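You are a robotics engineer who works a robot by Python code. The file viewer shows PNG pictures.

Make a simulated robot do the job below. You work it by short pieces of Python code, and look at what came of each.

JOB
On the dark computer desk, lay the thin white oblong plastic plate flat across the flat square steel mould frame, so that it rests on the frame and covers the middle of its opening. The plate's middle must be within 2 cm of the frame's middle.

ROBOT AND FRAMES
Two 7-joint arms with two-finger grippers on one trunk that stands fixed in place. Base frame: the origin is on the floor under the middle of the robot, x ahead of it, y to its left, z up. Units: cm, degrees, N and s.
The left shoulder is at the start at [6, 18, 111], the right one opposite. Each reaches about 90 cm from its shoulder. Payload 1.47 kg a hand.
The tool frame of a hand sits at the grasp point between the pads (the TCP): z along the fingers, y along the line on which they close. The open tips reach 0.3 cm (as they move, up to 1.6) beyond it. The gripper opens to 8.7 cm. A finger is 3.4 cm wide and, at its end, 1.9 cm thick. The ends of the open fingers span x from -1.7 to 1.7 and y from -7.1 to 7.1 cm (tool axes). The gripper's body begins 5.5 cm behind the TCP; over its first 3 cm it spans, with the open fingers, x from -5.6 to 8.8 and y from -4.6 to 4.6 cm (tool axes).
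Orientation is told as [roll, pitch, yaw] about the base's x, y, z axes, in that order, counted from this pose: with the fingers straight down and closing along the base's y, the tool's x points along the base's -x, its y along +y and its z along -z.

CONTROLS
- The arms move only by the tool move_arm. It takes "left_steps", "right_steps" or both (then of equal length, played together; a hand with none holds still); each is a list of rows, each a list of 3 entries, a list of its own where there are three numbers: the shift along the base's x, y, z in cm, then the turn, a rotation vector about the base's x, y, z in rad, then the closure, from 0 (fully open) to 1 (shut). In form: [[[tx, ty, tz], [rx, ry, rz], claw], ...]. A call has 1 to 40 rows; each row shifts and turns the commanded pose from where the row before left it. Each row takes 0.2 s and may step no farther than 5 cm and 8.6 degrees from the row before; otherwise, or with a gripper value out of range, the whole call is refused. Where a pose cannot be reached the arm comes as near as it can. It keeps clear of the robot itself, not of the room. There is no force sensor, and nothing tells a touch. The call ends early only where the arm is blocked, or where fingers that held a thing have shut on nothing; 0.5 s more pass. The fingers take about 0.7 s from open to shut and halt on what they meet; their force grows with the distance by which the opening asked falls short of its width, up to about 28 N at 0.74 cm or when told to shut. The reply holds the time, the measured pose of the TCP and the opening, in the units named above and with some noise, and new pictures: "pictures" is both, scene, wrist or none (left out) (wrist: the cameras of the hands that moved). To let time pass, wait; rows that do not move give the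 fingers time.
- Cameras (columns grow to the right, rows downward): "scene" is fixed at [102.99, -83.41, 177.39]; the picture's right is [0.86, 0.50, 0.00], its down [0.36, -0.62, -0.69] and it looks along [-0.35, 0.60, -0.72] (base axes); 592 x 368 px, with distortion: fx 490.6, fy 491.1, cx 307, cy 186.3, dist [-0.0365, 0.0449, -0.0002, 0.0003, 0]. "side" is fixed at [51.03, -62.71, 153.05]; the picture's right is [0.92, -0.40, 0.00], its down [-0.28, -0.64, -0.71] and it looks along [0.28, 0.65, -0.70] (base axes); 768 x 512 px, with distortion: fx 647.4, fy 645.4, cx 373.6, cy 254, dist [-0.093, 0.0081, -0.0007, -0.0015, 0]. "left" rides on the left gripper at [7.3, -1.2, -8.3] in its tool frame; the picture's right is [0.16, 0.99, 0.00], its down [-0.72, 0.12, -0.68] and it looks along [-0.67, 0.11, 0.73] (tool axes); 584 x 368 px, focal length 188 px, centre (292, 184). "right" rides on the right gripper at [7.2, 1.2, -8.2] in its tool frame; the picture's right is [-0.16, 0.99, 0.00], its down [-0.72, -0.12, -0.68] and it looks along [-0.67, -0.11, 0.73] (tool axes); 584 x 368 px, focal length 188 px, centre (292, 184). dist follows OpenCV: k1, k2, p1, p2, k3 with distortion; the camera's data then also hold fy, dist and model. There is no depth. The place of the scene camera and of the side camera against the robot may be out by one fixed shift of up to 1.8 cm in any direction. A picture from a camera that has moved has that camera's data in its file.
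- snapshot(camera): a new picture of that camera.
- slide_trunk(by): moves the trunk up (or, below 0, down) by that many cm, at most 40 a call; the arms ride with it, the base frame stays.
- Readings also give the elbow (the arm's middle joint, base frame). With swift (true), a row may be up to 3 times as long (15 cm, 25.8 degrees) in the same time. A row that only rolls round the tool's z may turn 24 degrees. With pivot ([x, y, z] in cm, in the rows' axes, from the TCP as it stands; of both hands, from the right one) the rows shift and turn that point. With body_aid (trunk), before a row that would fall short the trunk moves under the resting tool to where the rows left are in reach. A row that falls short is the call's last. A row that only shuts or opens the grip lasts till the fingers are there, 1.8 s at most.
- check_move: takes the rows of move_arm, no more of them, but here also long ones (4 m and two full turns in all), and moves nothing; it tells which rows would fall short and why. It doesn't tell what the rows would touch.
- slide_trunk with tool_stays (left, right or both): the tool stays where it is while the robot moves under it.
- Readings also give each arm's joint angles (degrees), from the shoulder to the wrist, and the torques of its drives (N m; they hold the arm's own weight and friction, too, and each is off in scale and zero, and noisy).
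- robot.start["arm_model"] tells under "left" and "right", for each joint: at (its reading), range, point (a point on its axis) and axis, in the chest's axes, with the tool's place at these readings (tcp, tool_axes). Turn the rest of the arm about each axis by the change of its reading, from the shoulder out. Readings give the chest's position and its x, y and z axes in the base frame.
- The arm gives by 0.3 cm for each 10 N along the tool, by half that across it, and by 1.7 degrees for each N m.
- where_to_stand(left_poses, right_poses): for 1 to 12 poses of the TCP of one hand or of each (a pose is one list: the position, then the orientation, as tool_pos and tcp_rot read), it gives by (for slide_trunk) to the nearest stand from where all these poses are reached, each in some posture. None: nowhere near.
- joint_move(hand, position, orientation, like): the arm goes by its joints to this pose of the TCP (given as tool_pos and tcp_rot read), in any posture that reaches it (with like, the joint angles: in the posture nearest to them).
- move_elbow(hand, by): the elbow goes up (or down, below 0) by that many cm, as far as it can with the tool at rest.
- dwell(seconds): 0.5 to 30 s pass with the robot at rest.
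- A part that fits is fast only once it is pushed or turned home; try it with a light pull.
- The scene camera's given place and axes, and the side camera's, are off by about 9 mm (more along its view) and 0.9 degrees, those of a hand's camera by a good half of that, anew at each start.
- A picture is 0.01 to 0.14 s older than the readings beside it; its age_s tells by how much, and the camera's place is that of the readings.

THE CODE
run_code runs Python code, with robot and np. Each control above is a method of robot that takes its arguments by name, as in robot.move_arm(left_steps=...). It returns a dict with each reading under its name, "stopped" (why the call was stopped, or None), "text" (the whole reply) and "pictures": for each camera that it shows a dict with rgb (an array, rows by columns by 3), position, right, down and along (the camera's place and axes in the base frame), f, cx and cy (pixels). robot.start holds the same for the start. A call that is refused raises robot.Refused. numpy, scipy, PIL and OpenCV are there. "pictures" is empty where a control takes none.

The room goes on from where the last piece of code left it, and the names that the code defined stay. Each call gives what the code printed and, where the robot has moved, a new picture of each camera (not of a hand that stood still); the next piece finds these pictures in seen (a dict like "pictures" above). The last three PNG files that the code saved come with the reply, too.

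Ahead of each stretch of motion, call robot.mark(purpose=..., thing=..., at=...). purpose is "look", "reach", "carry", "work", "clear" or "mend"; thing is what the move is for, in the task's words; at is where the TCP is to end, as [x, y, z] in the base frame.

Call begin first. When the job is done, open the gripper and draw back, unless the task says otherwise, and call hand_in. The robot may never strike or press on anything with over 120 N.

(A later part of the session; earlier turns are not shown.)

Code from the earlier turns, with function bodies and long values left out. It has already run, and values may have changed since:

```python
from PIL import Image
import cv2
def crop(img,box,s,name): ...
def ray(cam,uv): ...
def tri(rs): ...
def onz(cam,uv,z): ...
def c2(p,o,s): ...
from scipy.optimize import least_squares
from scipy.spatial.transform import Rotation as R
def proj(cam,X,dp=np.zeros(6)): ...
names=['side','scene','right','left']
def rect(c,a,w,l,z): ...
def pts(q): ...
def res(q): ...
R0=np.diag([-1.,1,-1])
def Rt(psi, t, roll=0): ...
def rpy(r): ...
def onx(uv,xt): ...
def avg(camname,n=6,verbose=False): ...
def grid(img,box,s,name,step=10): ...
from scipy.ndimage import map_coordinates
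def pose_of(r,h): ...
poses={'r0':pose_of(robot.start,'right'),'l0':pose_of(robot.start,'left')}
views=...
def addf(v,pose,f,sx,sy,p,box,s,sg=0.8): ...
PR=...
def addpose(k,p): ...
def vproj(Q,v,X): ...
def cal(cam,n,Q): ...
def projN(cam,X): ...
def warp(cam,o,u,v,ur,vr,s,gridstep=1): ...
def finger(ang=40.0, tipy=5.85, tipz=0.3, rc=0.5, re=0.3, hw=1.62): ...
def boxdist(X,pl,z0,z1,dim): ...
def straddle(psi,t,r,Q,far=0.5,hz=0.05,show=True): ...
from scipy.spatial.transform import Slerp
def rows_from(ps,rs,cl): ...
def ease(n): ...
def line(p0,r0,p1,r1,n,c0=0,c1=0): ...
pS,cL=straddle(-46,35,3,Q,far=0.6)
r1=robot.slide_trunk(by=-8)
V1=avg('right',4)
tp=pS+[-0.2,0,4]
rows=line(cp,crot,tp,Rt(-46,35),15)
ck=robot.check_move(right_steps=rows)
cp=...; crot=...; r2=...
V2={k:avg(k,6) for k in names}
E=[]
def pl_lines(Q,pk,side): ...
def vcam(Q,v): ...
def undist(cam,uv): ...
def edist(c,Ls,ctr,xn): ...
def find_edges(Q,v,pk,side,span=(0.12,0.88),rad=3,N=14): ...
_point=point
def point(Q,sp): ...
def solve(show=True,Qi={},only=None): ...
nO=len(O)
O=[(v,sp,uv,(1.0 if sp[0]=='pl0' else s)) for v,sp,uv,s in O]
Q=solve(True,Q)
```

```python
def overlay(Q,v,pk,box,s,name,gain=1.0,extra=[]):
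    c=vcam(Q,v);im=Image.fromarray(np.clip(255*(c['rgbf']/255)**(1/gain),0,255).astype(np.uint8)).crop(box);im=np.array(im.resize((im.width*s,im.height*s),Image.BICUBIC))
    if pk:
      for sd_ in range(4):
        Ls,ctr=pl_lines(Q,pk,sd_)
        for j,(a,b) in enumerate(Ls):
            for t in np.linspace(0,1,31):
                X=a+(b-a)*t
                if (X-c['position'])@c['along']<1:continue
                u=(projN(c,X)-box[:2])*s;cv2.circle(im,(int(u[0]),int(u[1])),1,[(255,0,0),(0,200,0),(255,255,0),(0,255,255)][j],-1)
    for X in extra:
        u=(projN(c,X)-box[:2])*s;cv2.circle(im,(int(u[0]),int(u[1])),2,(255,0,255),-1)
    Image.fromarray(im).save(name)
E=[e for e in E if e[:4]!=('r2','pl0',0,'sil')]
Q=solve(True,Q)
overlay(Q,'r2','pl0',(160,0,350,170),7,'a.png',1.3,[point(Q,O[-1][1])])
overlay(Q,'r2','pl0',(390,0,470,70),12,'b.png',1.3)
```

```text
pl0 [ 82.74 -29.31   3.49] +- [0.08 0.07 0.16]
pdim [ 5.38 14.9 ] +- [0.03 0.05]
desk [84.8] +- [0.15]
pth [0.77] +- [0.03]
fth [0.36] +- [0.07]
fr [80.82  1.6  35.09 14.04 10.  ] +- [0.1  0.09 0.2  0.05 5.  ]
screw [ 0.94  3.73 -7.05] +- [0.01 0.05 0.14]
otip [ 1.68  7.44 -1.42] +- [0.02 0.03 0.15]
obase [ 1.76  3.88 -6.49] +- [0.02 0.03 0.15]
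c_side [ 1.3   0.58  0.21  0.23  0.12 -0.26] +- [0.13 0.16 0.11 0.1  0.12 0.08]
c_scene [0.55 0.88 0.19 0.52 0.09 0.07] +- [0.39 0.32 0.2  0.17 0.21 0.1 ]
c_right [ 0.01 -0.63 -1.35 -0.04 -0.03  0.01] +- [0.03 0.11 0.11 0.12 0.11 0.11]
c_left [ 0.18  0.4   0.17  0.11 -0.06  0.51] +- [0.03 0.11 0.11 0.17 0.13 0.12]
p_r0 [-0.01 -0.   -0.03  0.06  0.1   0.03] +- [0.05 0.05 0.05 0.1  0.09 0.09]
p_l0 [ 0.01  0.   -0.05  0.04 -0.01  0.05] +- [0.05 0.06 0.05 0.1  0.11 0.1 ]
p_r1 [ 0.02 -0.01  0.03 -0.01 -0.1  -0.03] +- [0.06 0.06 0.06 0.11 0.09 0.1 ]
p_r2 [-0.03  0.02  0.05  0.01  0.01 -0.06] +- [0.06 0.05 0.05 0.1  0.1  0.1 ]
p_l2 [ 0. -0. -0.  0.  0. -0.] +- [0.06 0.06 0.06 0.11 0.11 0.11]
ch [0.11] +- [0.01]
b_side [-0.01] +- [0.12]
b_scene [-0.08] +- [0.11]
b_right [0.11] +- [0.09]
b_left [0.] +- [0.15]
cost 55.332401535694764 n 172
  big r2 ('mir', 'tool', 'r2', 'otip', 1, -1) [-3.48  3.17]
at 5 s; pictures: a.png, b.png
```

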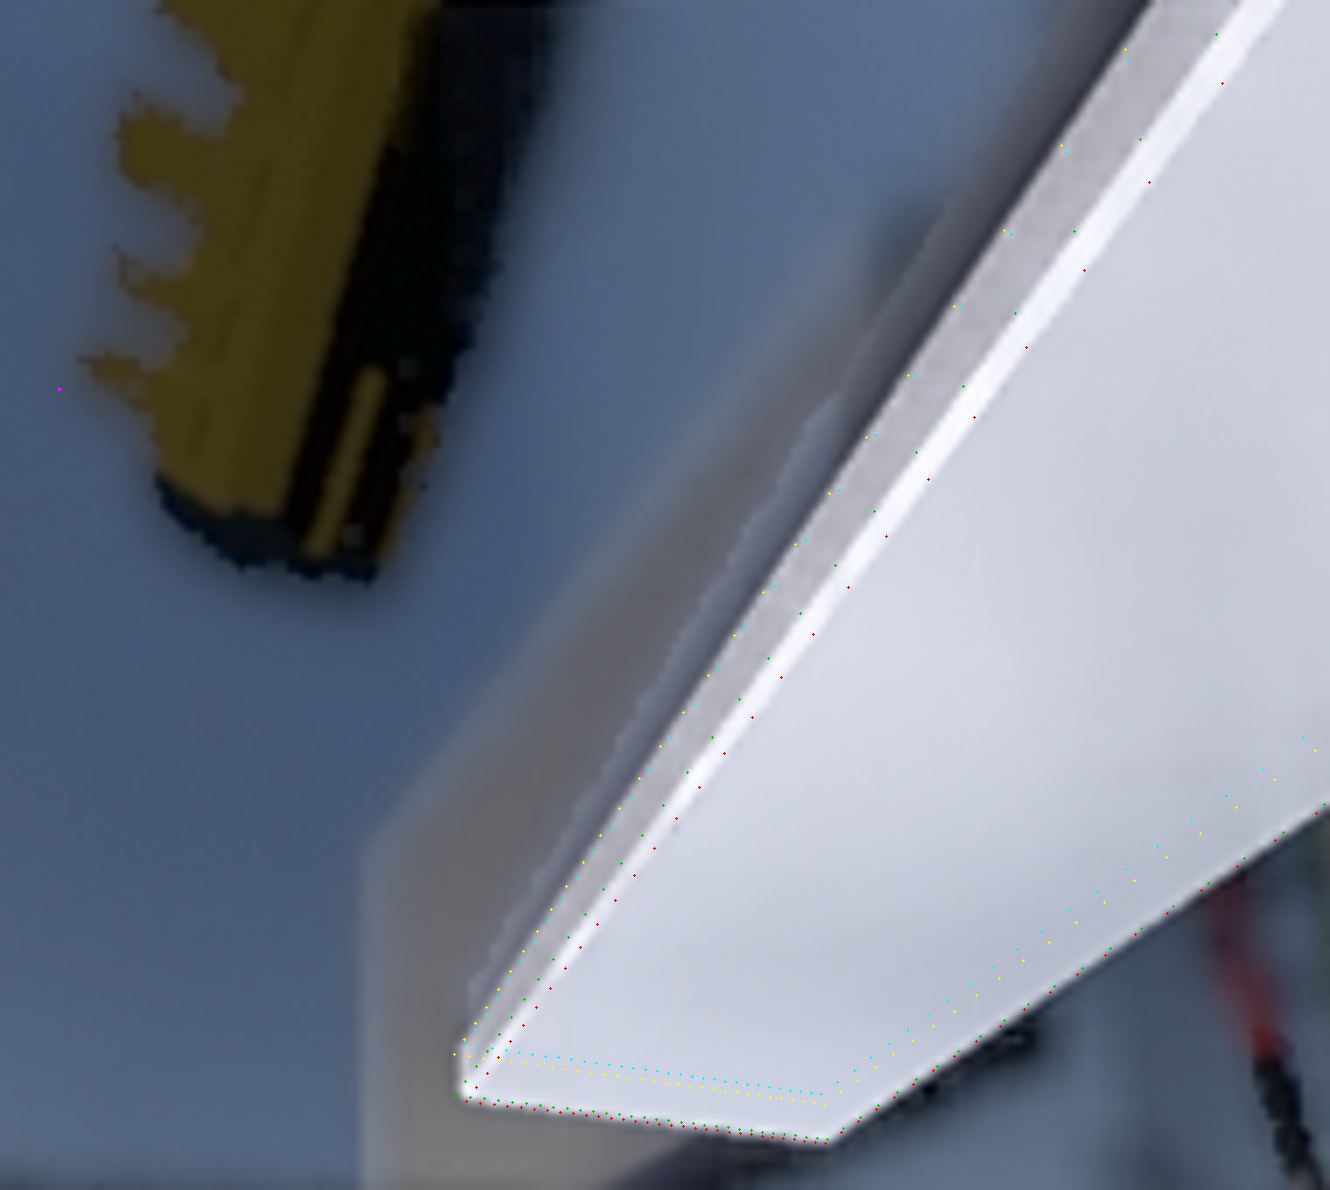

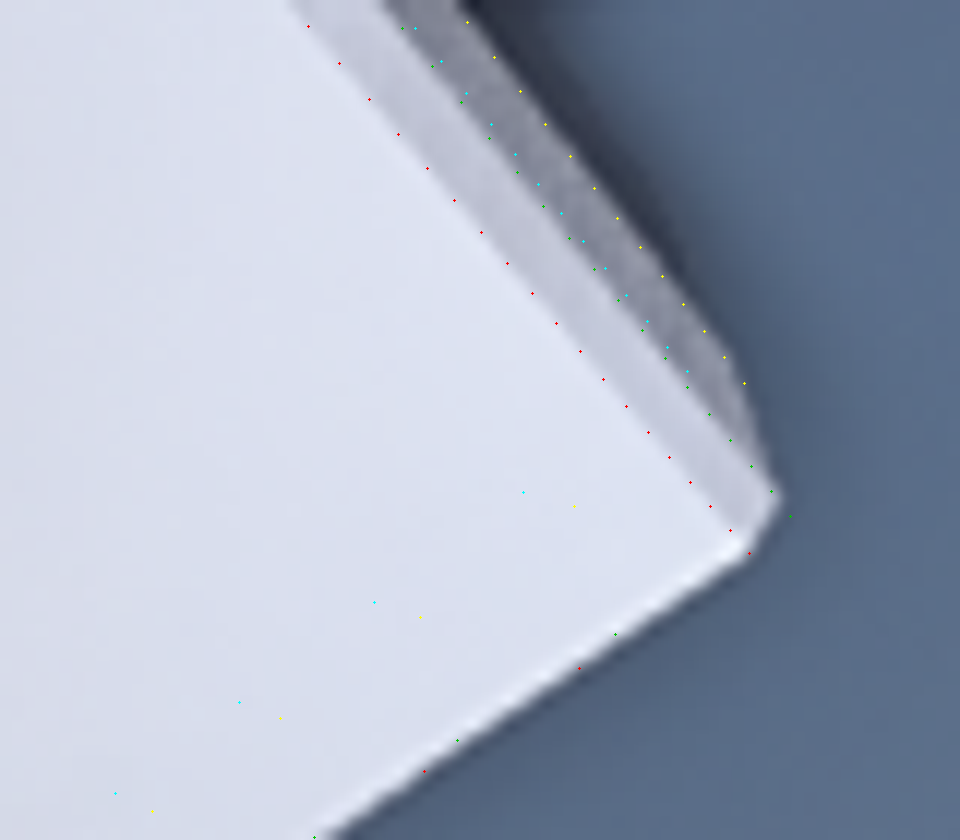

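```python
PR['otip']=([1.68,7.4,-1.3],[0.05,0.3,0.3]);PR['pth']=([0.7],[0.2])
E.append(('r2','pl0',0,'sil',undist(V2['right'],[c2(p,(390,0),12) for p in [(457,2),(725,348)]]),0.4))
Q=solve(True,Q)
c=vcam(Q,'r2');p,M=poses['r2'];d=Q['p_r2'];p=p+d[:3];M=R.from_rotvec(d[3:]).as_matrix()@M
a=warp(c,p+M[:,0]*1.6,M[:,1],M[:,2],(-8.5,-2),(-5,1.5),100)
Mi=np.diag([1,1,-1]);mir=lambda X:X*[1,1,-1]+[0,0,2*Q['desk'][0]]
b=warp(c,mir(p+M[:,0]*1.6),Mi@M[:,1],Mi@M[:,2],(-8.5,-2),(-5,1.5),100)
Image.fromarray((255*(np.hstack([a,b])/255)**0.6).astype(np.uint8)).save('a.png')
def show_finger(Q,v,pk,fp,box,s,gain=1.5):
    c=vcam(Q,v);p,M=poses[pk];d=Q.get('p_'+pk,np.zeros(6));p=p+d[:3];M=R.from_rotvec(d[3:]).as_matrix()@M
    im=Image.fromarray(np.clip(255*(c['rgbf']/255)**(1/gain),0,255).astype(np.uint8)).crop(box);im=np.array(im.resize((im.width*s,im.height*s),Image.BICUBIC))
    C,re=finger(**fp)
    for sg in(1,-1):
        X=p+(C*[1,sg,1])@M.T
        for Y in(X,mir(X)):
            m=np.zeros(im.shape[:2],np.uint8)
            for y in Y:
                dv=y-c['position'];dv/=np.linalg.norm(dv);e1=np.cross(dv,[0,0,1.]);e1/=np.linalg.norm(e1);e2=np.cross(dv,e1);an=np.linspace(0,6.283,16)
                cv2.fillConvexPoly(m,((projN(c,y+re*(np.cos(an)[:,None]*e1+np.sin(an)[:,None]*e2))-box[:2])*s).astype(np.int32),255)
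            cv2.drawContours(im,cv2.findContours(m,cv2.RETR_EXTERNAL,cv2.CHAIN_APPROX_NONE)[0],-1,(255,0,0),1)
    return im
fp=dict(ang=40,tipy=6.05,tipz=0.3,rc=0.5,re=0.35,hw=1.62)
Image.fromarray(show_finger(Q,'r2','r2',fp,(150,20,450,230),4)).save('b.png')
Image.fromarray(np.hstack([show_finger(Q,'side2','r2',fp,(440,315,550,490),5),show_finger(Q,'scene2','r2',fp,(305,205,395,330),7)])).save('c.png')
C,re=finger(**fp)
for sg in(1,-1): X=p+(C*[1,sg,1])@M.T;print(X[X[:,2].argmin()],X[:,2].min()-re-Q['desk'][0])
```

```text
pl0 [ 82.77 -29.33   3.49] +- [0.08 0.07 0.16]
pdim [ 5.39 14.95] +- [0.03 0.05]
desk [84.67] +- [0.15]
pth [0.79] +- [0.03]
fth [0.37] +- [0.07]
fr [80.84  1.62 35.11 14.07 10.  ] +- [0.1  0.09 0.2  0.05 5.  ]
screw [ 0.94  3.78 -6.99] +- [0.01 0.05 0.14]
otip [ 1.68  7.5  -1.33] +- [0.02 0.03 0.15]
obase [ 1.76  3.92 -6.43] +- [0.02 0.03 0.15]
c_side [ 1.35  0.67  0.17  0.21  0.14 -0.25] +- [0.13 0.16 0.11 0.1  0.12 0.08]
c_scene [0.55 0.97 0.09 0.53 0.1  0.1 ] +- [0.39 0.32 0.2  0.17 0.21 0.1 ]
c_right [ 0.02 -0.71 -1.35 -0.03  0.01  0.02] +- [0.03 0.11 0.11 0.12 0.11 0.11]
c_left [ 0.17  0.33  0.17  0.12 -0.1   0.52] +- [0.03 0.11 0.11 0.17 0.13 0.12]
p_r0 [-0.02 -0.01 -0.04  0.07  0.08  0.03] +- [0.05 0.05 0.05 0.1  0.09 0.09]
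p_l0 [ 0.01  0.02 -0.03  0.04 -0.01  0.05] +- [0.05 0.06 0.05 0.1  0.11 0.1 ]
p_r1 [ 0.02 -0.02  0.03 -0.01 -0.1  -0.04] +- [0.06 0.06 0.06 0.11 0.09 0.1 ]
p_r2 [-0.01  0.01  0.04 -0.01  0.03 -0.07] +- [0.06 0.05 0.05 0.1  0.1  0.1 ]
p_l2 [-0.  0.  0. -0. -0. -0.] +- [0.06 0.06 0.06 0.11 0.11 0.11]
ch [0.11] +- [0.01]
b_side [-0.07] +- [0.12]
b_scene [-0.09] +- [0.11]
b_right [0.09] +- [0.09]
b_left [0.] +- [0.15]
cost 39.23295415006751 n 174
  big r2 ('mir', 'tool', 'r2', 'otip', 1, -1) [-3.4   3.14]
[ 86.37 -25.85  89.26] 4.241799120733404
[ 77.69 -34.2   89.22] 4.196077734395885
at 5 s; pictures: a.png, b.png, c.png
```

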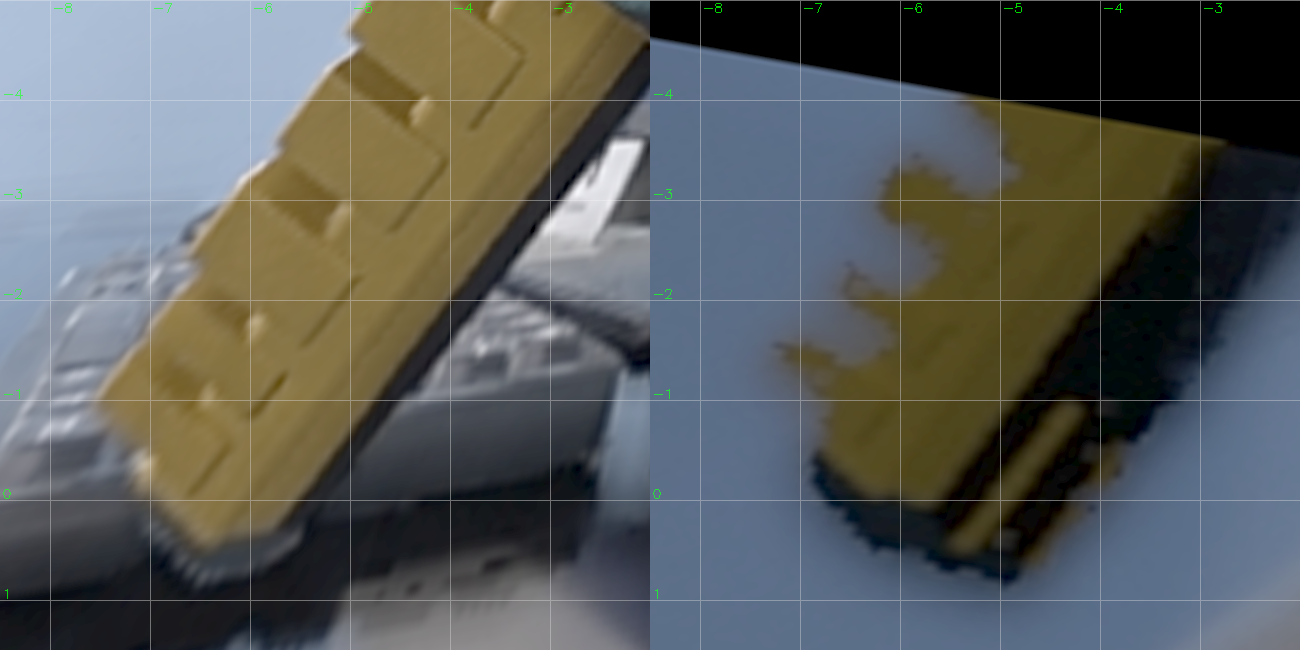

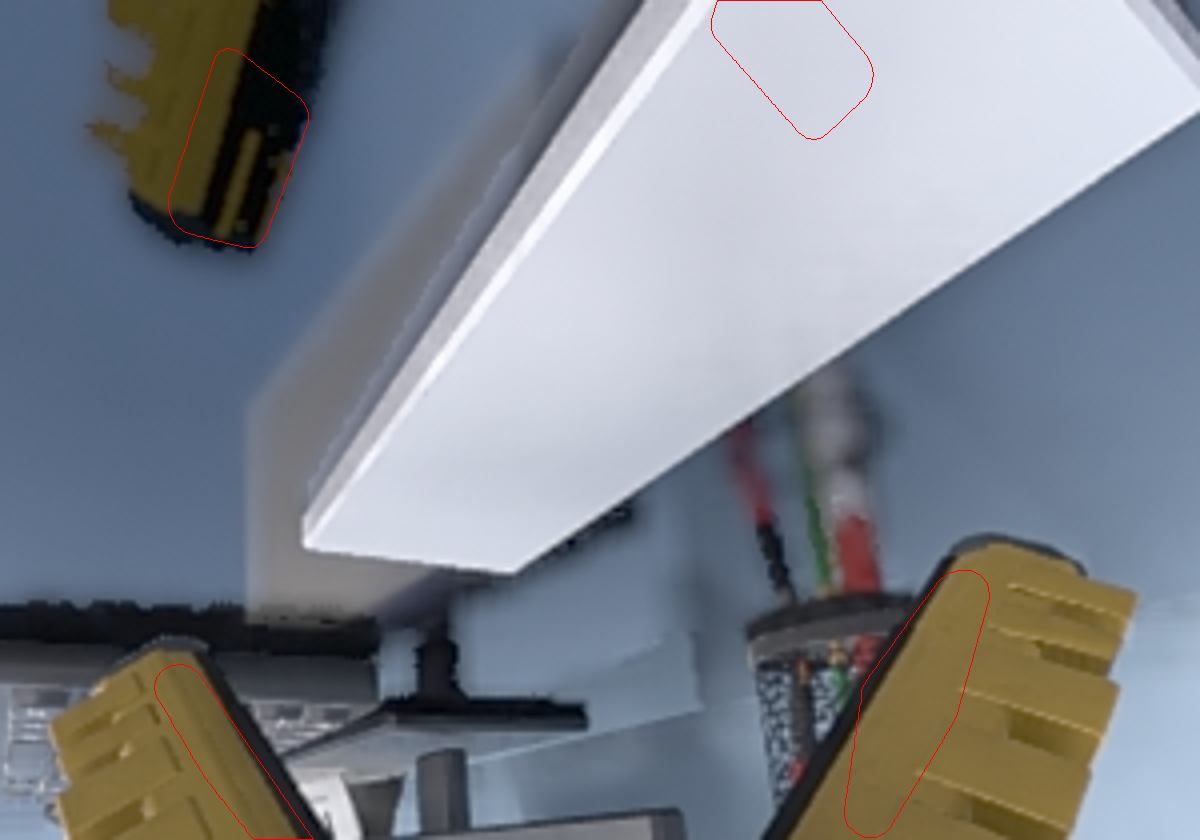

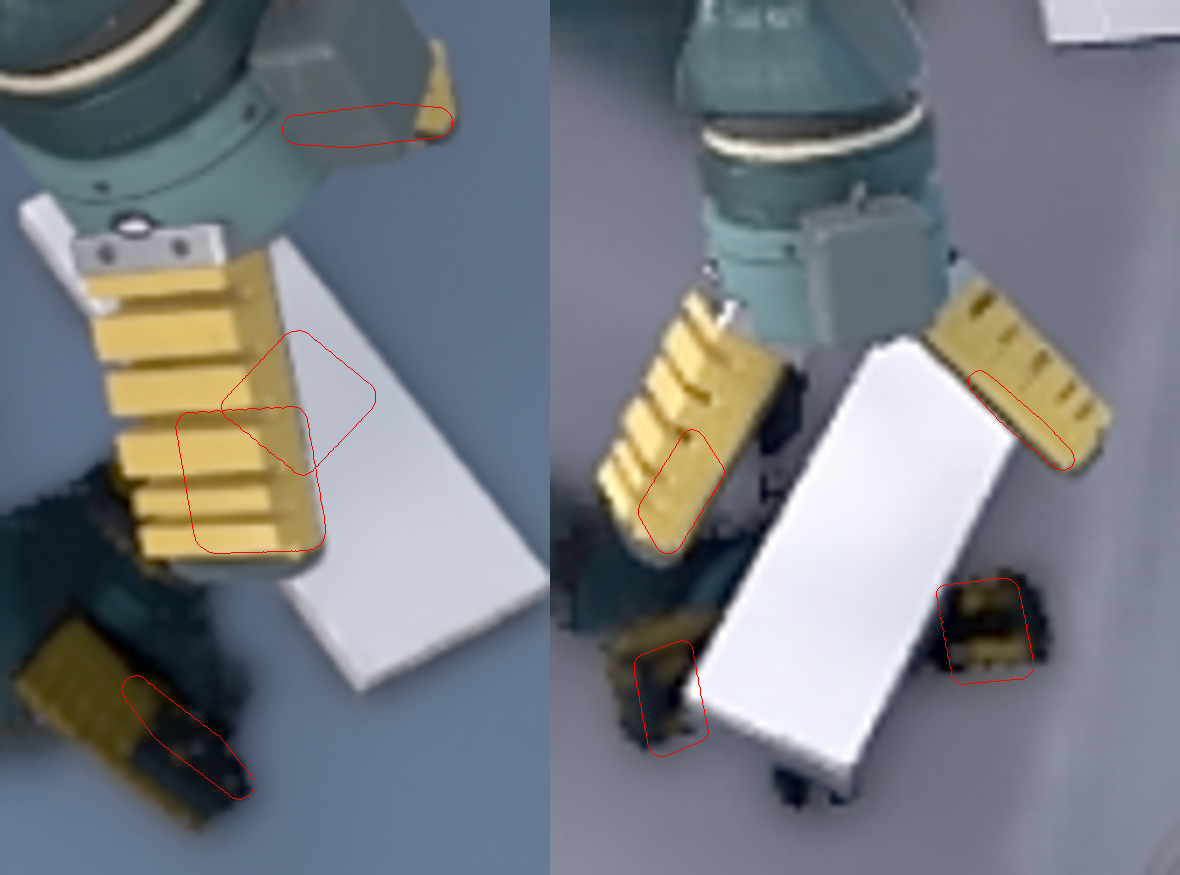

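```python
fp=dict(ang=39,tipy=6.25,tipz=0.66,rc=0.5,re=0.45,hw=1.68)
Image.fromarray(show_finger(Q,'r2','r2',fp,(150,20,450,230),4)).save('b.png')
Image.fromarray(np.hstack([show_finger(Q,'side2','r2',fp,(440,315,550,490),5),show_finger(Q,'scene2','r2',fp,(305,205,395,330),7)])).save('c.png')
finger.__defaults__=(39.,6.25,0.66,0.5,0.45,1.68)
C,re=finger()
for sg in(1,-1): X=p+(C*[1,sg,1])@M.T;print(X[X[:,2].argmin()],X[:,2].min()-re-Q['desk'][0])
print('now',p,'cmd',cp)
for psi in(-46,-48):
  for r_ in(2,2.5,3): straddle(psi,35,r_,Q,far=0.7,hz=0.2)
def simpush(pl,ps,rs,cc=4.15):
    pl=pl.copy();zd=Q['desk'][0];th=Q['pth'][0]-0.05;prev=None;log=[]
    for pp,rr in zip(ps,rs):
        Mm=rr.as_matrix()@R0;L=pp+C@Mm.T;Rr=pp+(C*[1,-1,1])@Mm.T
        u=np.array([np.cos(pl[2]),np.sin(pl[2])]);v=np.array([-u[1],u[0]])
        dz=np.maximum(L[:,2]-zd-th,0);e=np.where(dz<re,(L[:,:2]-pl[:2])@u-np.sqrt(np.maximum(re**2-dz**2,0)),99);i=e.argmin();pen=Q['pdim'][0]/2-e[i]
        if pen>0 and prev is not None:
            rc=np.array([Q['pdim'][0]/2,(L[i,:2]-pl[:2])@v]);vel=np.array([-pen,(L[i,:2]-prev[i,:2])@v])
            J=np.array([-rc[1],rc[0]]);A=np.eye(2)+np.outer(J,J)/cc**2;F=np.linalg.solve(A,vel)
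            if abs(F[1])>abs(F[0]): F=np.array([-1,np.sign(F[1])]);F=F*(-pen/(A@F)[0])
            pl[:2]+=F[0]*u+F[1]*v;pl[2]+=J@F/cc**2
        prev=L;w=pp-Mm[:,2]*19.24
        log.append([*pl[:2],np.degrees(pl[2])-90,(L[i,:2]-pl[:2])@v,boxdist(Rr,pl,zd,zd+th,Q['pdim']).min()-re,np.linalg.norm(w-[6.05,-18,103])])
    return np.array(log)
pS,cL=straddle(-47,35,2.6,Q,far=0.7,hz=0.2)
for dv,psi2 in[([-6,-1.5,0],-55),([-7,-2,0],-50),([-5.5,0,0],-60),([-7.5,-1.5,0],-47)]:
    s=np.linspace(0,1,101);lg=simpush(Q['pl0'],[pS+np.array(dv)*a for a in s],[Rt(-47+(psi2+47)*a,35) for a in s]);print(dv,psi2,pS+dv);print(lg[::25])
```

```text
[ 86.65 -25.82  89.04] 3.9174951415155874
[ 77.65 -34.47  88.99] 3.8701107724396167
now [ 82.76 -30.78  89.88] cmd [ 82.78 -30.71  90.07]
-46 35 2 gap 2.45 [ 83.05 -32.    86.18] reach 69.74 wrist z 101.9 cam clr 2.4 worst 1.0
-46 35 2.5 gap 2.45 [ 83.02 -31.5   86.18] reach 69.67 wrist z 101.9 cam clr 2.4 worst 1.0
-46 35 3 gap 2.45 [ 82.99 -31.    86.18] reach 69.60 wrist z 101.9 cam clr 2.4 worst 1.0
-48 35 2 gap 2.74 [ 82.88 -31.88  86.18] reach 69.82 wrist z 101.9 cam clr 2.4 worst 1.0
-48 35 2.5 gap 2.74 [ 82.85 -31.38  86.18] reach 69.75 wrist z 101.9 cam clr 2.4 worst 1.0
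-48 35 3 gap 2.74 [ 82.82 -30.88  86.18] reach 69.69 wrist z 101.9 cam clr 2.4 worst 1.0
-47 35 2.6 gap 2.60 [ 82.93 -31.34  86.18] reach 69.70 wrist z 101.9 cam clr 2.4 worst 1.0
[-6, -1.5, 0] -55 [ 76.93 -32.84  86.18]
[[ 82.77 -29.33 -86.51   2.6    1.44  69.56]
 [ 82.26 -29.63 -84.71   2.37   2.58  68.36]
 [ 81.14 -30.32 -80.17   2.35   3.43  67.17]
 [ 80.06 -31.02 -74.94   2.33   4.07  65.99]
 [ 79.02 -31.73 -68.96   2.31   4.47  64.82]]
[-7, -2, 0] -50 [ 75.93 -33.34  86.18]
[[ 82.77 -29.33 -86.51   2.6    1.44  69.56]
 [ 81.98 -29.78 -83.29   2.4    2.61  67.96]
 [ 80.61 -30.58 -76.67   2.38   3.54  66.36]
 [ 79.34 -31.38 -68.9    2.34   4.21  64.76]
 [ 78.16 -32.16 -59.91   2.27   4.56  63.17]]
[-5.5, 0, 0] -60 [ 77.43 -31.34  86.18]
[[ 82.77 -29.33 -86.51   2.6    1.44  69.56]
 [ 82.49 -29.46 -85.04   2.51   2.71  68.63]
 [ 81.61 -29.88 -80.12   2.49   3.71  67.72]
 [ 80.76 -30.31 -74.68   2.47   4.3   66.84]
 [ 79.95 -30.74 -68.71   2.41   4.58  65.98]]
[-7.5, -1.5, 0] -47 [ 75.43 -32.84  86.18]
[[ 82.77 -29.33 -86.51   2.6    1.44  69.56]
 [ 81.87 -29.76 -81.8    2.49   2.71  67.72]
 [ 80.47 -30.46 -72.81   2.45   3.79  65.89]
 [ 79.18 -31.12 -62.41   2.41   4.41  64.06]
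 [ 78.01 -31.69 -50.76   2.32   4.61  62.23]]
at 5 s; pictures: b.png, c.png
```

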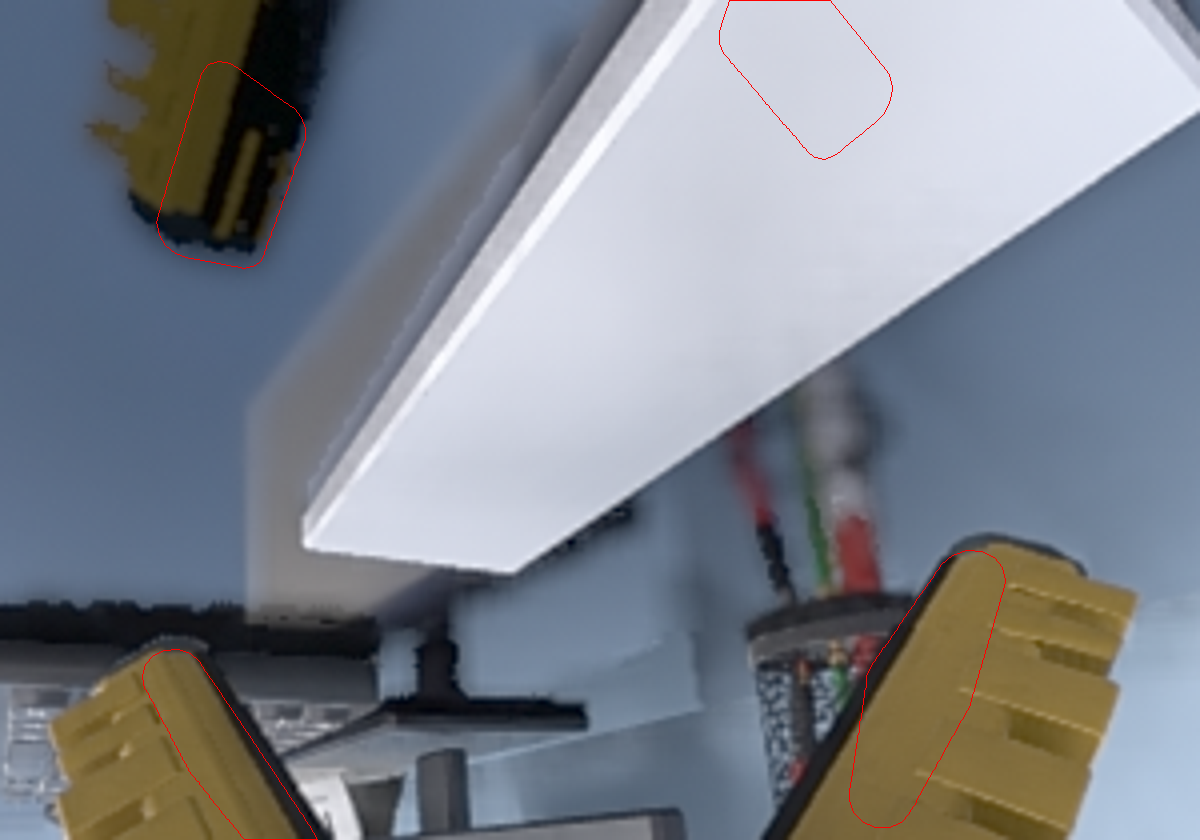

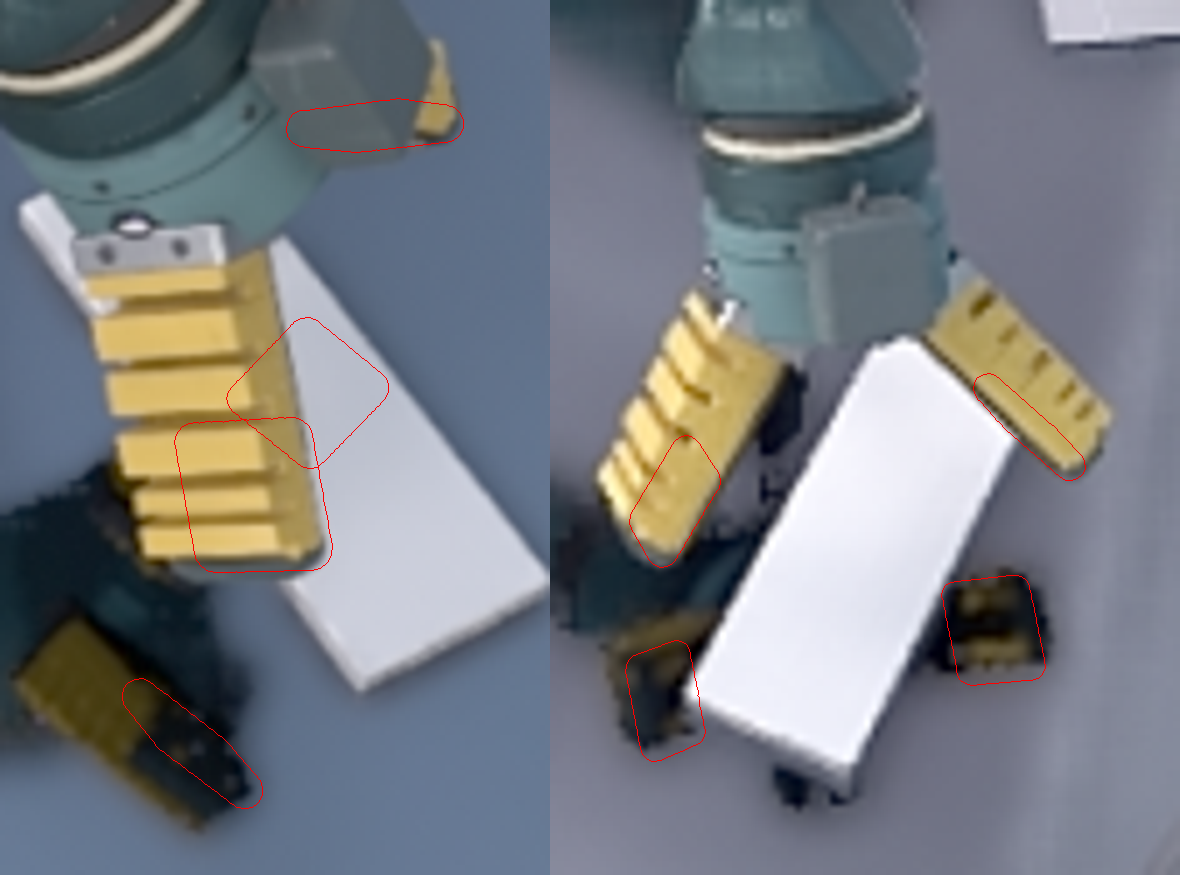

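```python
tp=cp+[0.25,-0.55,-3.65];rows=line(cp,crot,tp,crot,6)
ck=robot.check_move(right_steps=rows);print(ck['text'])
if 'every row' in ck['text']:
    r3=robot.move_arm(right_steps=rows);print(r3['text']);cp=tp;print(cp)
    V3={k:avg(k,6) for k in('right','side','scene')}
    addpose('r3',pose_of(r3,'right'));views['r3']=(V3['right'],'right','r3');print(V3['right']['position'])
    views['side3']=(V3['side'],'side',None);views['scene3']=(V3['scene'],'scene',None)
    overlay(Q,'r3','pl0',(130,70,500,260),4,'a.png',1.4)
    crop(V3['side']['rgb'],(385,295,565,490),5,'b.png')
```

```text
every row is in reach
clock: 6.4
left_tool_pos: [59.14, 13.88, 106.51]
left_tcp_rot: [-0.1, 0.0, 0.0]
left_gripper_width: 8.67
left_joint angles: [-11.2, 31.0, 1.5, 81.5, -21.3, 73.1, 19.8]
left_joint torques: [-6.95, -17.26, 3.3, -7.27, -0.07, 0.12, -0.06]
left_elbow: [27.45, 24.26, 131.88]
right_tool_pos: [83.04, -31.36, 86.16]
right_tcp_rot: [0.2, -34.9, -46.2]
right_gripper_width: 8.69
right_joint angles: [-1.0, 75.9, -23.0, 30.1, -27.1, 49.5, 55.7]
right_joint torques: [-9.24, -25.13, -0.28, -8.05, -0.45, -0.4, -0.07]
right_elbow: [42.07, -20.72, 107.9]
right joints allow a turn about the tool's z of: [120.0, -230.0]
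trunk travel left (down, up): [-2.9, 20.1]
chest position: [3.1, -0.06, 102.99]
chest axes: [[1.0, 0.0, 0.0], [0.0, 1.0, 0.0], [0.0, 0.0, 1.0]]
[ 83.03 -31.26  86.42]
[ 76.55 -22.89  88.63]
at 6 s; pictures: scene, right, side, a.png, b.png
```

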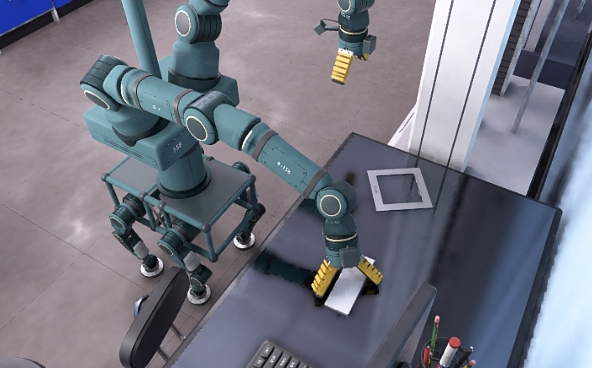

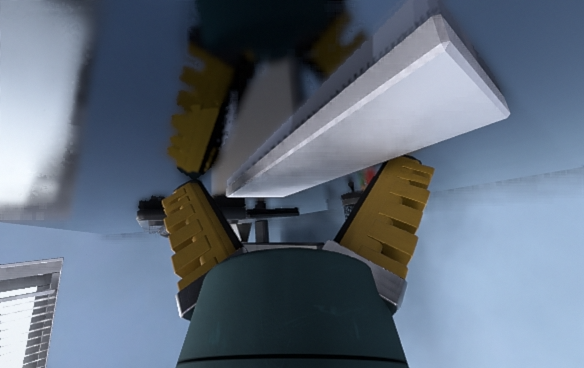

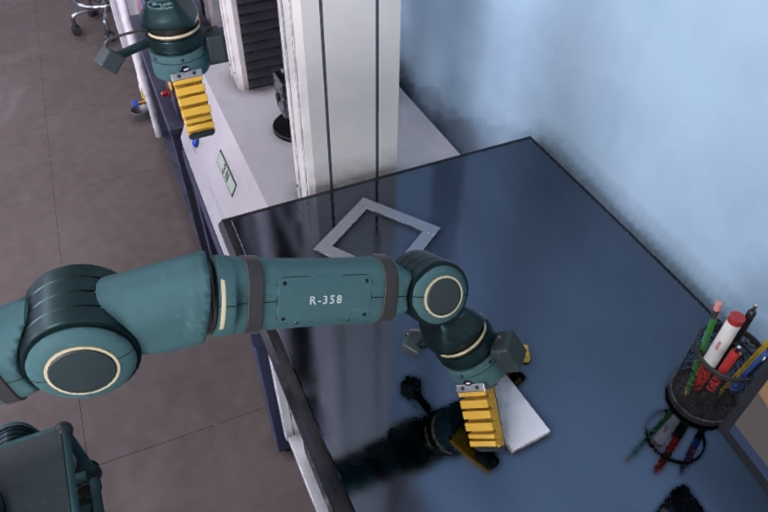

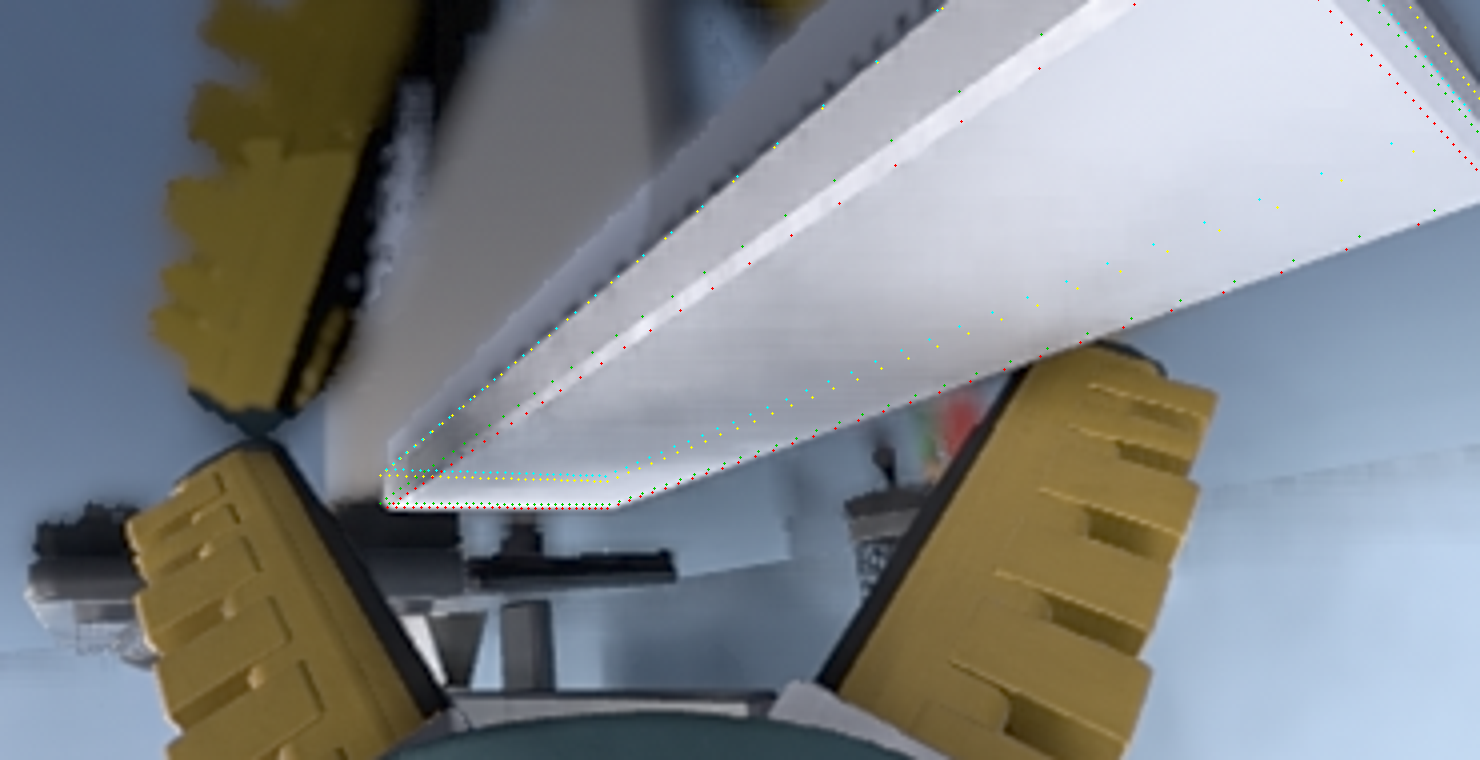

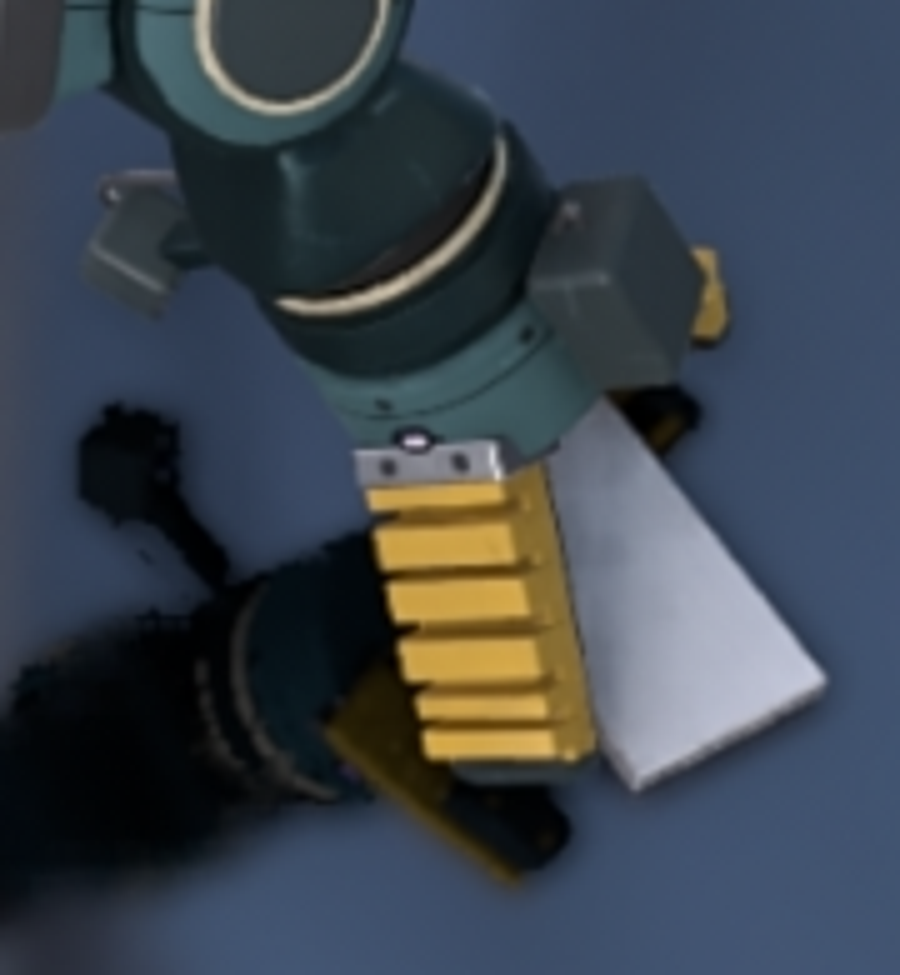

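```python
cp=cp+[0,-0.08,-0.24]  # take out the reading noise that the tracked pose began with
dv=np.array([-7.5,-1.5,0]);s=np.linspace(0,1,101)
print(simpush(Q['pl0'],[cp+dv*a for a in s],[Rt(-46-2*a,35) for a in s])[::25])
tp=cp+dv;rows=line(cp,crot,tp,Rt(-48,35),11)
robot.mark(purpose='work',thing='white plastic plate',at=[round(float(a),1) for a in tp])
r4=robot.move_arm(right_steps=rows);print(r4['text']);cp=tp;crot=Rt(-48,35);print(cp)
def grab(k,r):
    V={n:avg(n,6) for n in('right','side','scene')}
    addpose('r'+k,pose_of(r,'right'));views['r'+k]=(V['right'],'right','r'+k);print(V['right']['position'])
    views['side'+k]=(V['side'],'side',None);views['scene'+k]=(V['scene'],'scene',None);return V
V4=grab('4',r4)
overlay(Q,'r4',None,(130,0,584,260),3,'a.png',1.4)
Image.fromarray(np.hstack([warp(vcam(Q,v),[0,0,85.4],[1,0,0],[0,-1,0],(65,92),(18,45),22,2) for v in ('side4','scene4','r4')])).save('b.png')
```

```text
[[ 82.77 -29.33 -86.51   2.67   1.3   69.53]
 [ 81.92 -29.76 -82.09   2.55   2.59  67.76]
 [ 80.54 -30.48 -73.42   2.51   3.72  65.98]
 [ 79.28 -31.17 -63.38   2.47   4.39  64.22]
 [ 78.13 -31.77 -52.09   2.38   4.61  62.46]]
clock: 8.9
left_tool_pos: [59.14, 13.88, 106.51]
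left_tcp_rot: [-0.1, 0.0, 0.0]
left_gripper_width: 8.67
left_joint angles: [-11.2, 31.0, 1.5, 81.5, -21.3, 73.1, 19.8]
left_joint torques: [-6.98, -17.41, 3.43, -7.35, -0.05, 0.1, -0.06]
left_elbow: [27.45, 24.26, 131.88]
right_tool_pos: [75.36, -32.99, 86.25]
right_tcp_rot: [0.3, -35.1, -48.3]
right_gripper_width: 8.69
right_joint angles: [-10.2, 60.6, -31.9, 67.3, -31.5, 31.3, 67.7]
right_joint torques: [-8.12, -20.78, -0.5, -7.46, -0.29, -0.07, -0.15]
right_elbow: [39.47, -19.54, 118.82]
right joints allow a turn about the tool's z of: [150.0, -260.0]
trunk travel left (down, up): [-2.9, 20.1]
chest position: [3.09, -0.06, 102.99]
chest axes: [[1.0, 0.0, 0.0001], [0.0, 1.0, 0.0], [-0.0001, 0.0, 1.0]]
[ 75.53 -32.84  86.18]
[ 69.43 -24.17  88.77]
at 9 s; pictures: scene, right, side, a.png, b.png
```

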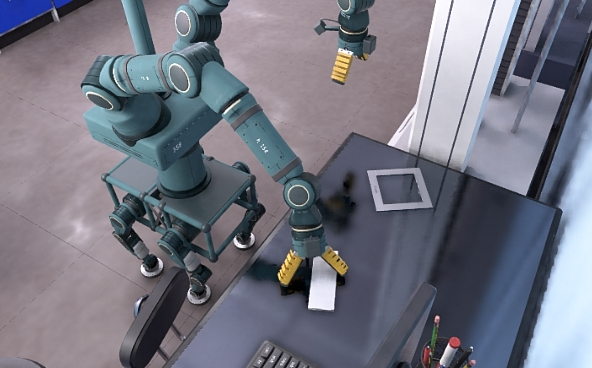

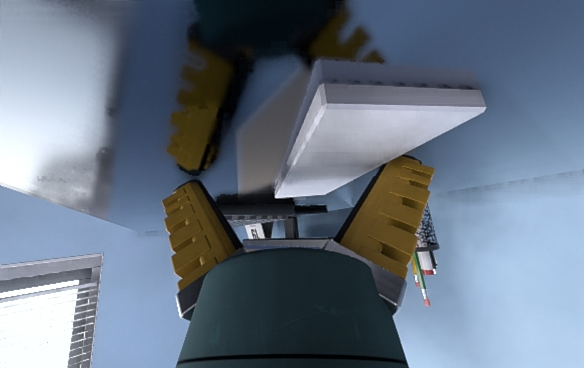

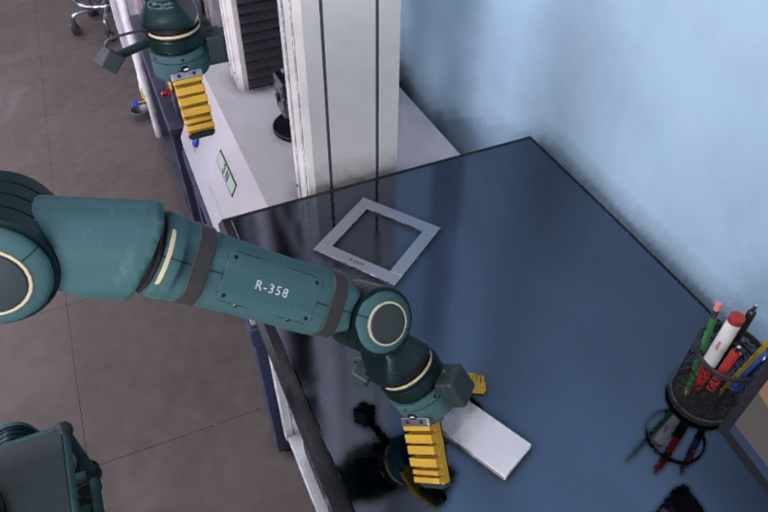

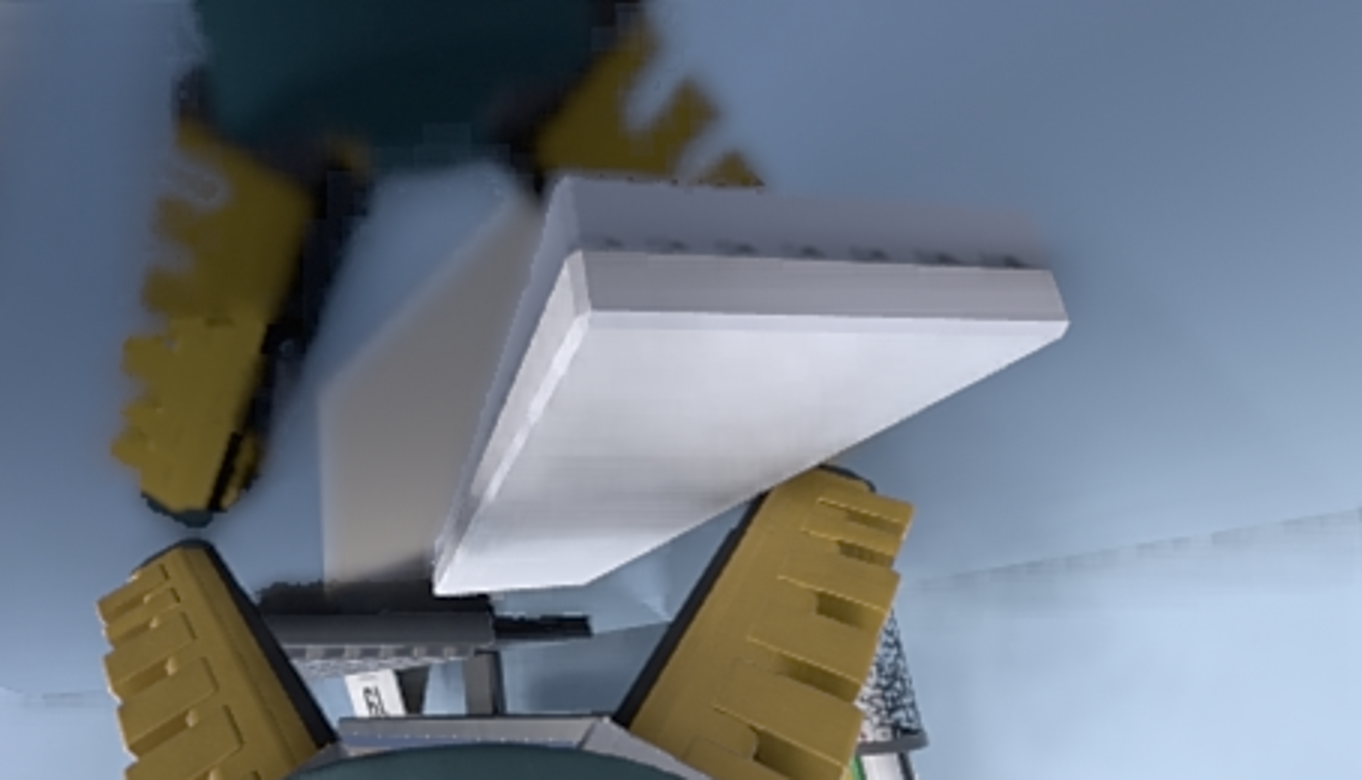

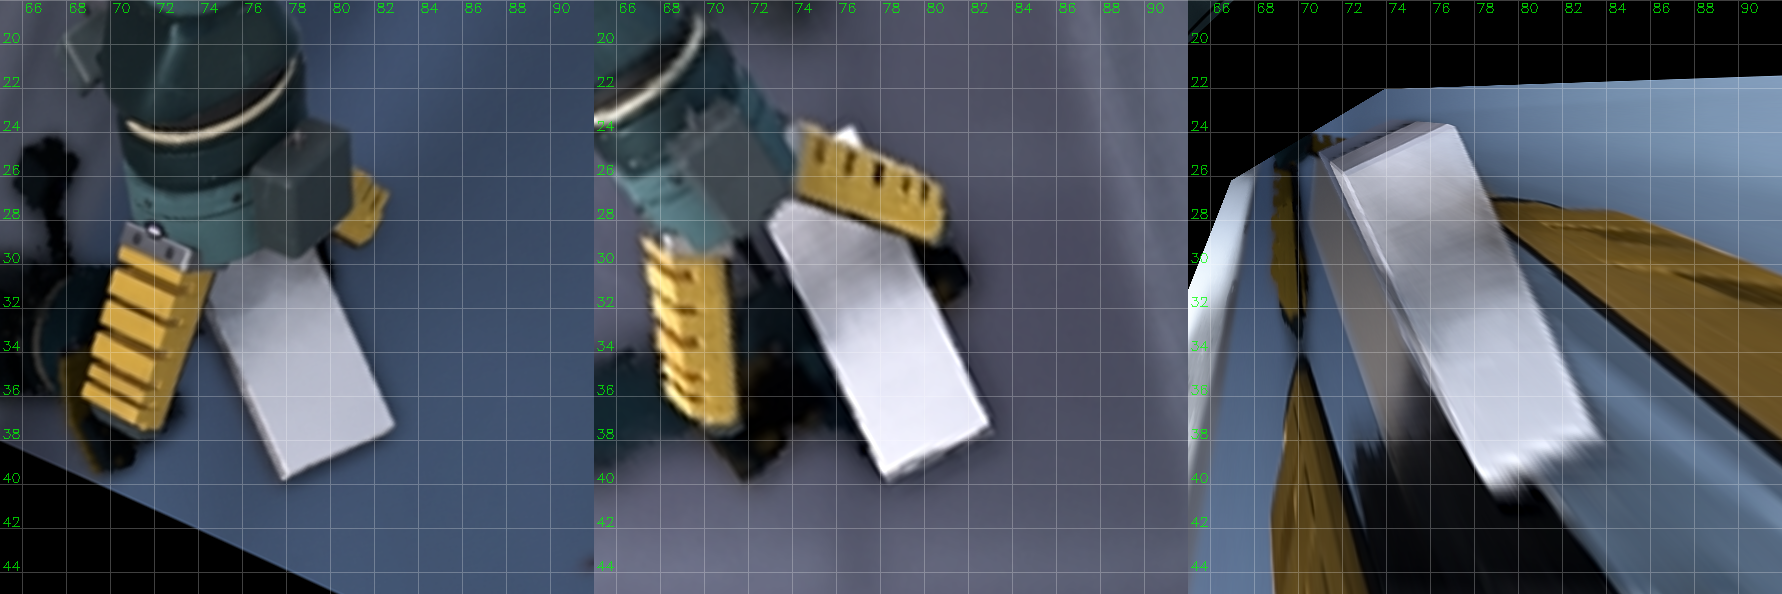

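```python
PR['pl1']=([77.3,-31.6,np.radians(25)],[50,50,1]);Q['pl1']=np.array(PR['pl1'][0])
def addE(v,pk,sd_,kind,ps,box,s,sg=0.5): E.append((v,pk,sd_,kind,undist(views[v][0],[c2(p,box,s) for p in ps]),sg))
addE('r4','pl1',0,1,[(592,311),(1068,321)],(130,0),3);addE('r4','pl1',0,2,[(582,251),(1050,270)],(130,0),3,1.0)
addE('r4','pl1',1,'sil',[(1062,337),(586,583)],(130,0),3);addE('r4','pl1',2,'sil',[(586,583),(437,596)],(130,0),3)
addE('r4','pl1',3,0,[(588,330),(440,594)],(130,0),3,0.7)
for v,pk,sd_,span in [('side4','pl1',1,(0.45,0.9)),('side4','pl1',2,(0.15,0.85)),('side4','pl1',3,(0.1,0.45)),('scene4','pl1',1,(0.45,0.9)),('scene4','pl1',3,(0.1,0.7)),('r3','pl0',1,(0.05,0.9)),('r3','pl0',2,(0.15,0.85))]:
    U=find_edges(Q,v,pk,sd_,span,rad=3)
    if U is not None: E.append((v,pk,sd_,'sil',undist(views[v][0],U),0.35))
Q=solve(True,Q,only=['pl0','pl1','pdim','desk','pth','fr','c_right','p_r3','p_r4'])
def fparams(c):
    a=np.radians(33-54*c);return dict(ang=39-54*c,tipy=2+7.7*np.sin(a),tipz=-6+7.7*np.cos(a)+0.1,rc=0.5,re=0.45,hw=1.8)
pl=Q['pl1'];psiG=np.degrees(pl[2])-90;tG=30
fw=np.array([np.cos(np.radians(psiG)),np.sin(np.radians(psiG)),0])
# contact lies about 0.6 cm behind the TCP; grip 0.4 cm short of the plate's middle
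pG=np.r_[pl[:2],87.3]+fw*0.2
n=9;s=ease(n);sz=np.r_[ease(6),[1]*3];cl=0.32*np.r_[0,0,ease(7)]
ps=[np.r_[(cp+(pG-cp)*a)[:2],cp[2]+(pG[2]-cp[2])*b] for a,b in zip(s,sz)];rs=[Rt(-48+(psiG+48)*a,35+(tG-35)*a) for a in s]
for pp,rr,c_ in zip(ps,rs,cl):
    C,re=finger(**fparams(c_));Mm=rr.as_matrix()@R0
    print(pp,round(c_,2),[round(boxdist(pp+(C*[1,g,1])@Mm.T,pl,Q['desk'][0],Q['desk'][0]+0.78,Q['pdim']).min()-re,2) for g in(1,-1)],round((pp+C@Mm.T)[:,2].min()-re-Q['desk'][0],2))
rows=rows_from(ps,rs,cl);print(psiG,robot.check_move(right_steps=rows)['text'])
```

```text
pl0 [ 82.81 -29.32   3.48] +- [0.07 0.07 0.15]
pdim [ 5.39 14.96] +- [0.03 0.05]
desk [84.65] +- [0.13]
pth [0.8] +- [0.02]
fr [80.88  1.62 35.12 14.06 10.  ] +- [0.09 0.08 0.2  0.05 5.  ]
c_right [ 0.03 -0.75 -1.31 -0.    0.04 -0.07] +- [0.03 0.11 0.1  0.1  0.1  0.1 ]
p_r3 [ 0.    0.    0.01  0.04 -0.01 -0.01] +- [0.05 0.06 0.04 0.1  0.11 0.11]
p_r4 [-0.03 -0.06 -0.04  0.04 -0.05 -0.06] +- [0.05 0.04 0.04 0.1  0.1  0.11]
pl1 [ 77.49 -31.58  24.42] +- [0.07 0.07 0.23]
cost 52.0057506981692 n 198
  big r2 ('mir', 'tool', 'r2', 'otip', 1, -1) [-3.63  3.11]
  edge ('side4', 'pl1', 3, 'sil') [ 0.67  0.61  0.59  0.45 -1.3  -1.28 -1.17]
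[ 75.53 -32.84  86.18] 0.0 [np.float64(-0.15), np.float64(4.43)] 0.23
[ 75.6  -32.8   86.26] 0.0 [np.float64(-0.01), np.float64(4.39)] 0.32
[ 75.79 -32.7   86.47] 0.0 [np.float64(0.34), np.float64(4.26)] 0.53
[ 76.06 -32.56  86.74] 0.02 [np.float64(0.74), np.float64(3.98)] 0.76
[ 76.38 -32.39  87.01] 0.06 [np.float64(1.02), np.float64(3.54)] 0.9
[ 76.72 -32.21  87.22] 0.13 [np.float64(1.16), np.float64(2.99)] 0.94
[ 77.04 -32.04  87.3 ] 0.19 [np.float64(1.15), np.float64(2.31)] 0.86
[ 77.31 -31.89  87.3 ] 0.26 [np.float64(1.05), np.float64(1.63)] 0.73
[ 77.5 -31.8  87.3] 0.3 [np.float64(0.97), np.float64(1.12)] 0.65
[ 77.57 -31.76  87.3 ] 0.32 [np.float64(0.93), np.float64(0.93)] 0.62
-65.57893287826789 every row is in reach
at 9 s; pictures: scene, side
```

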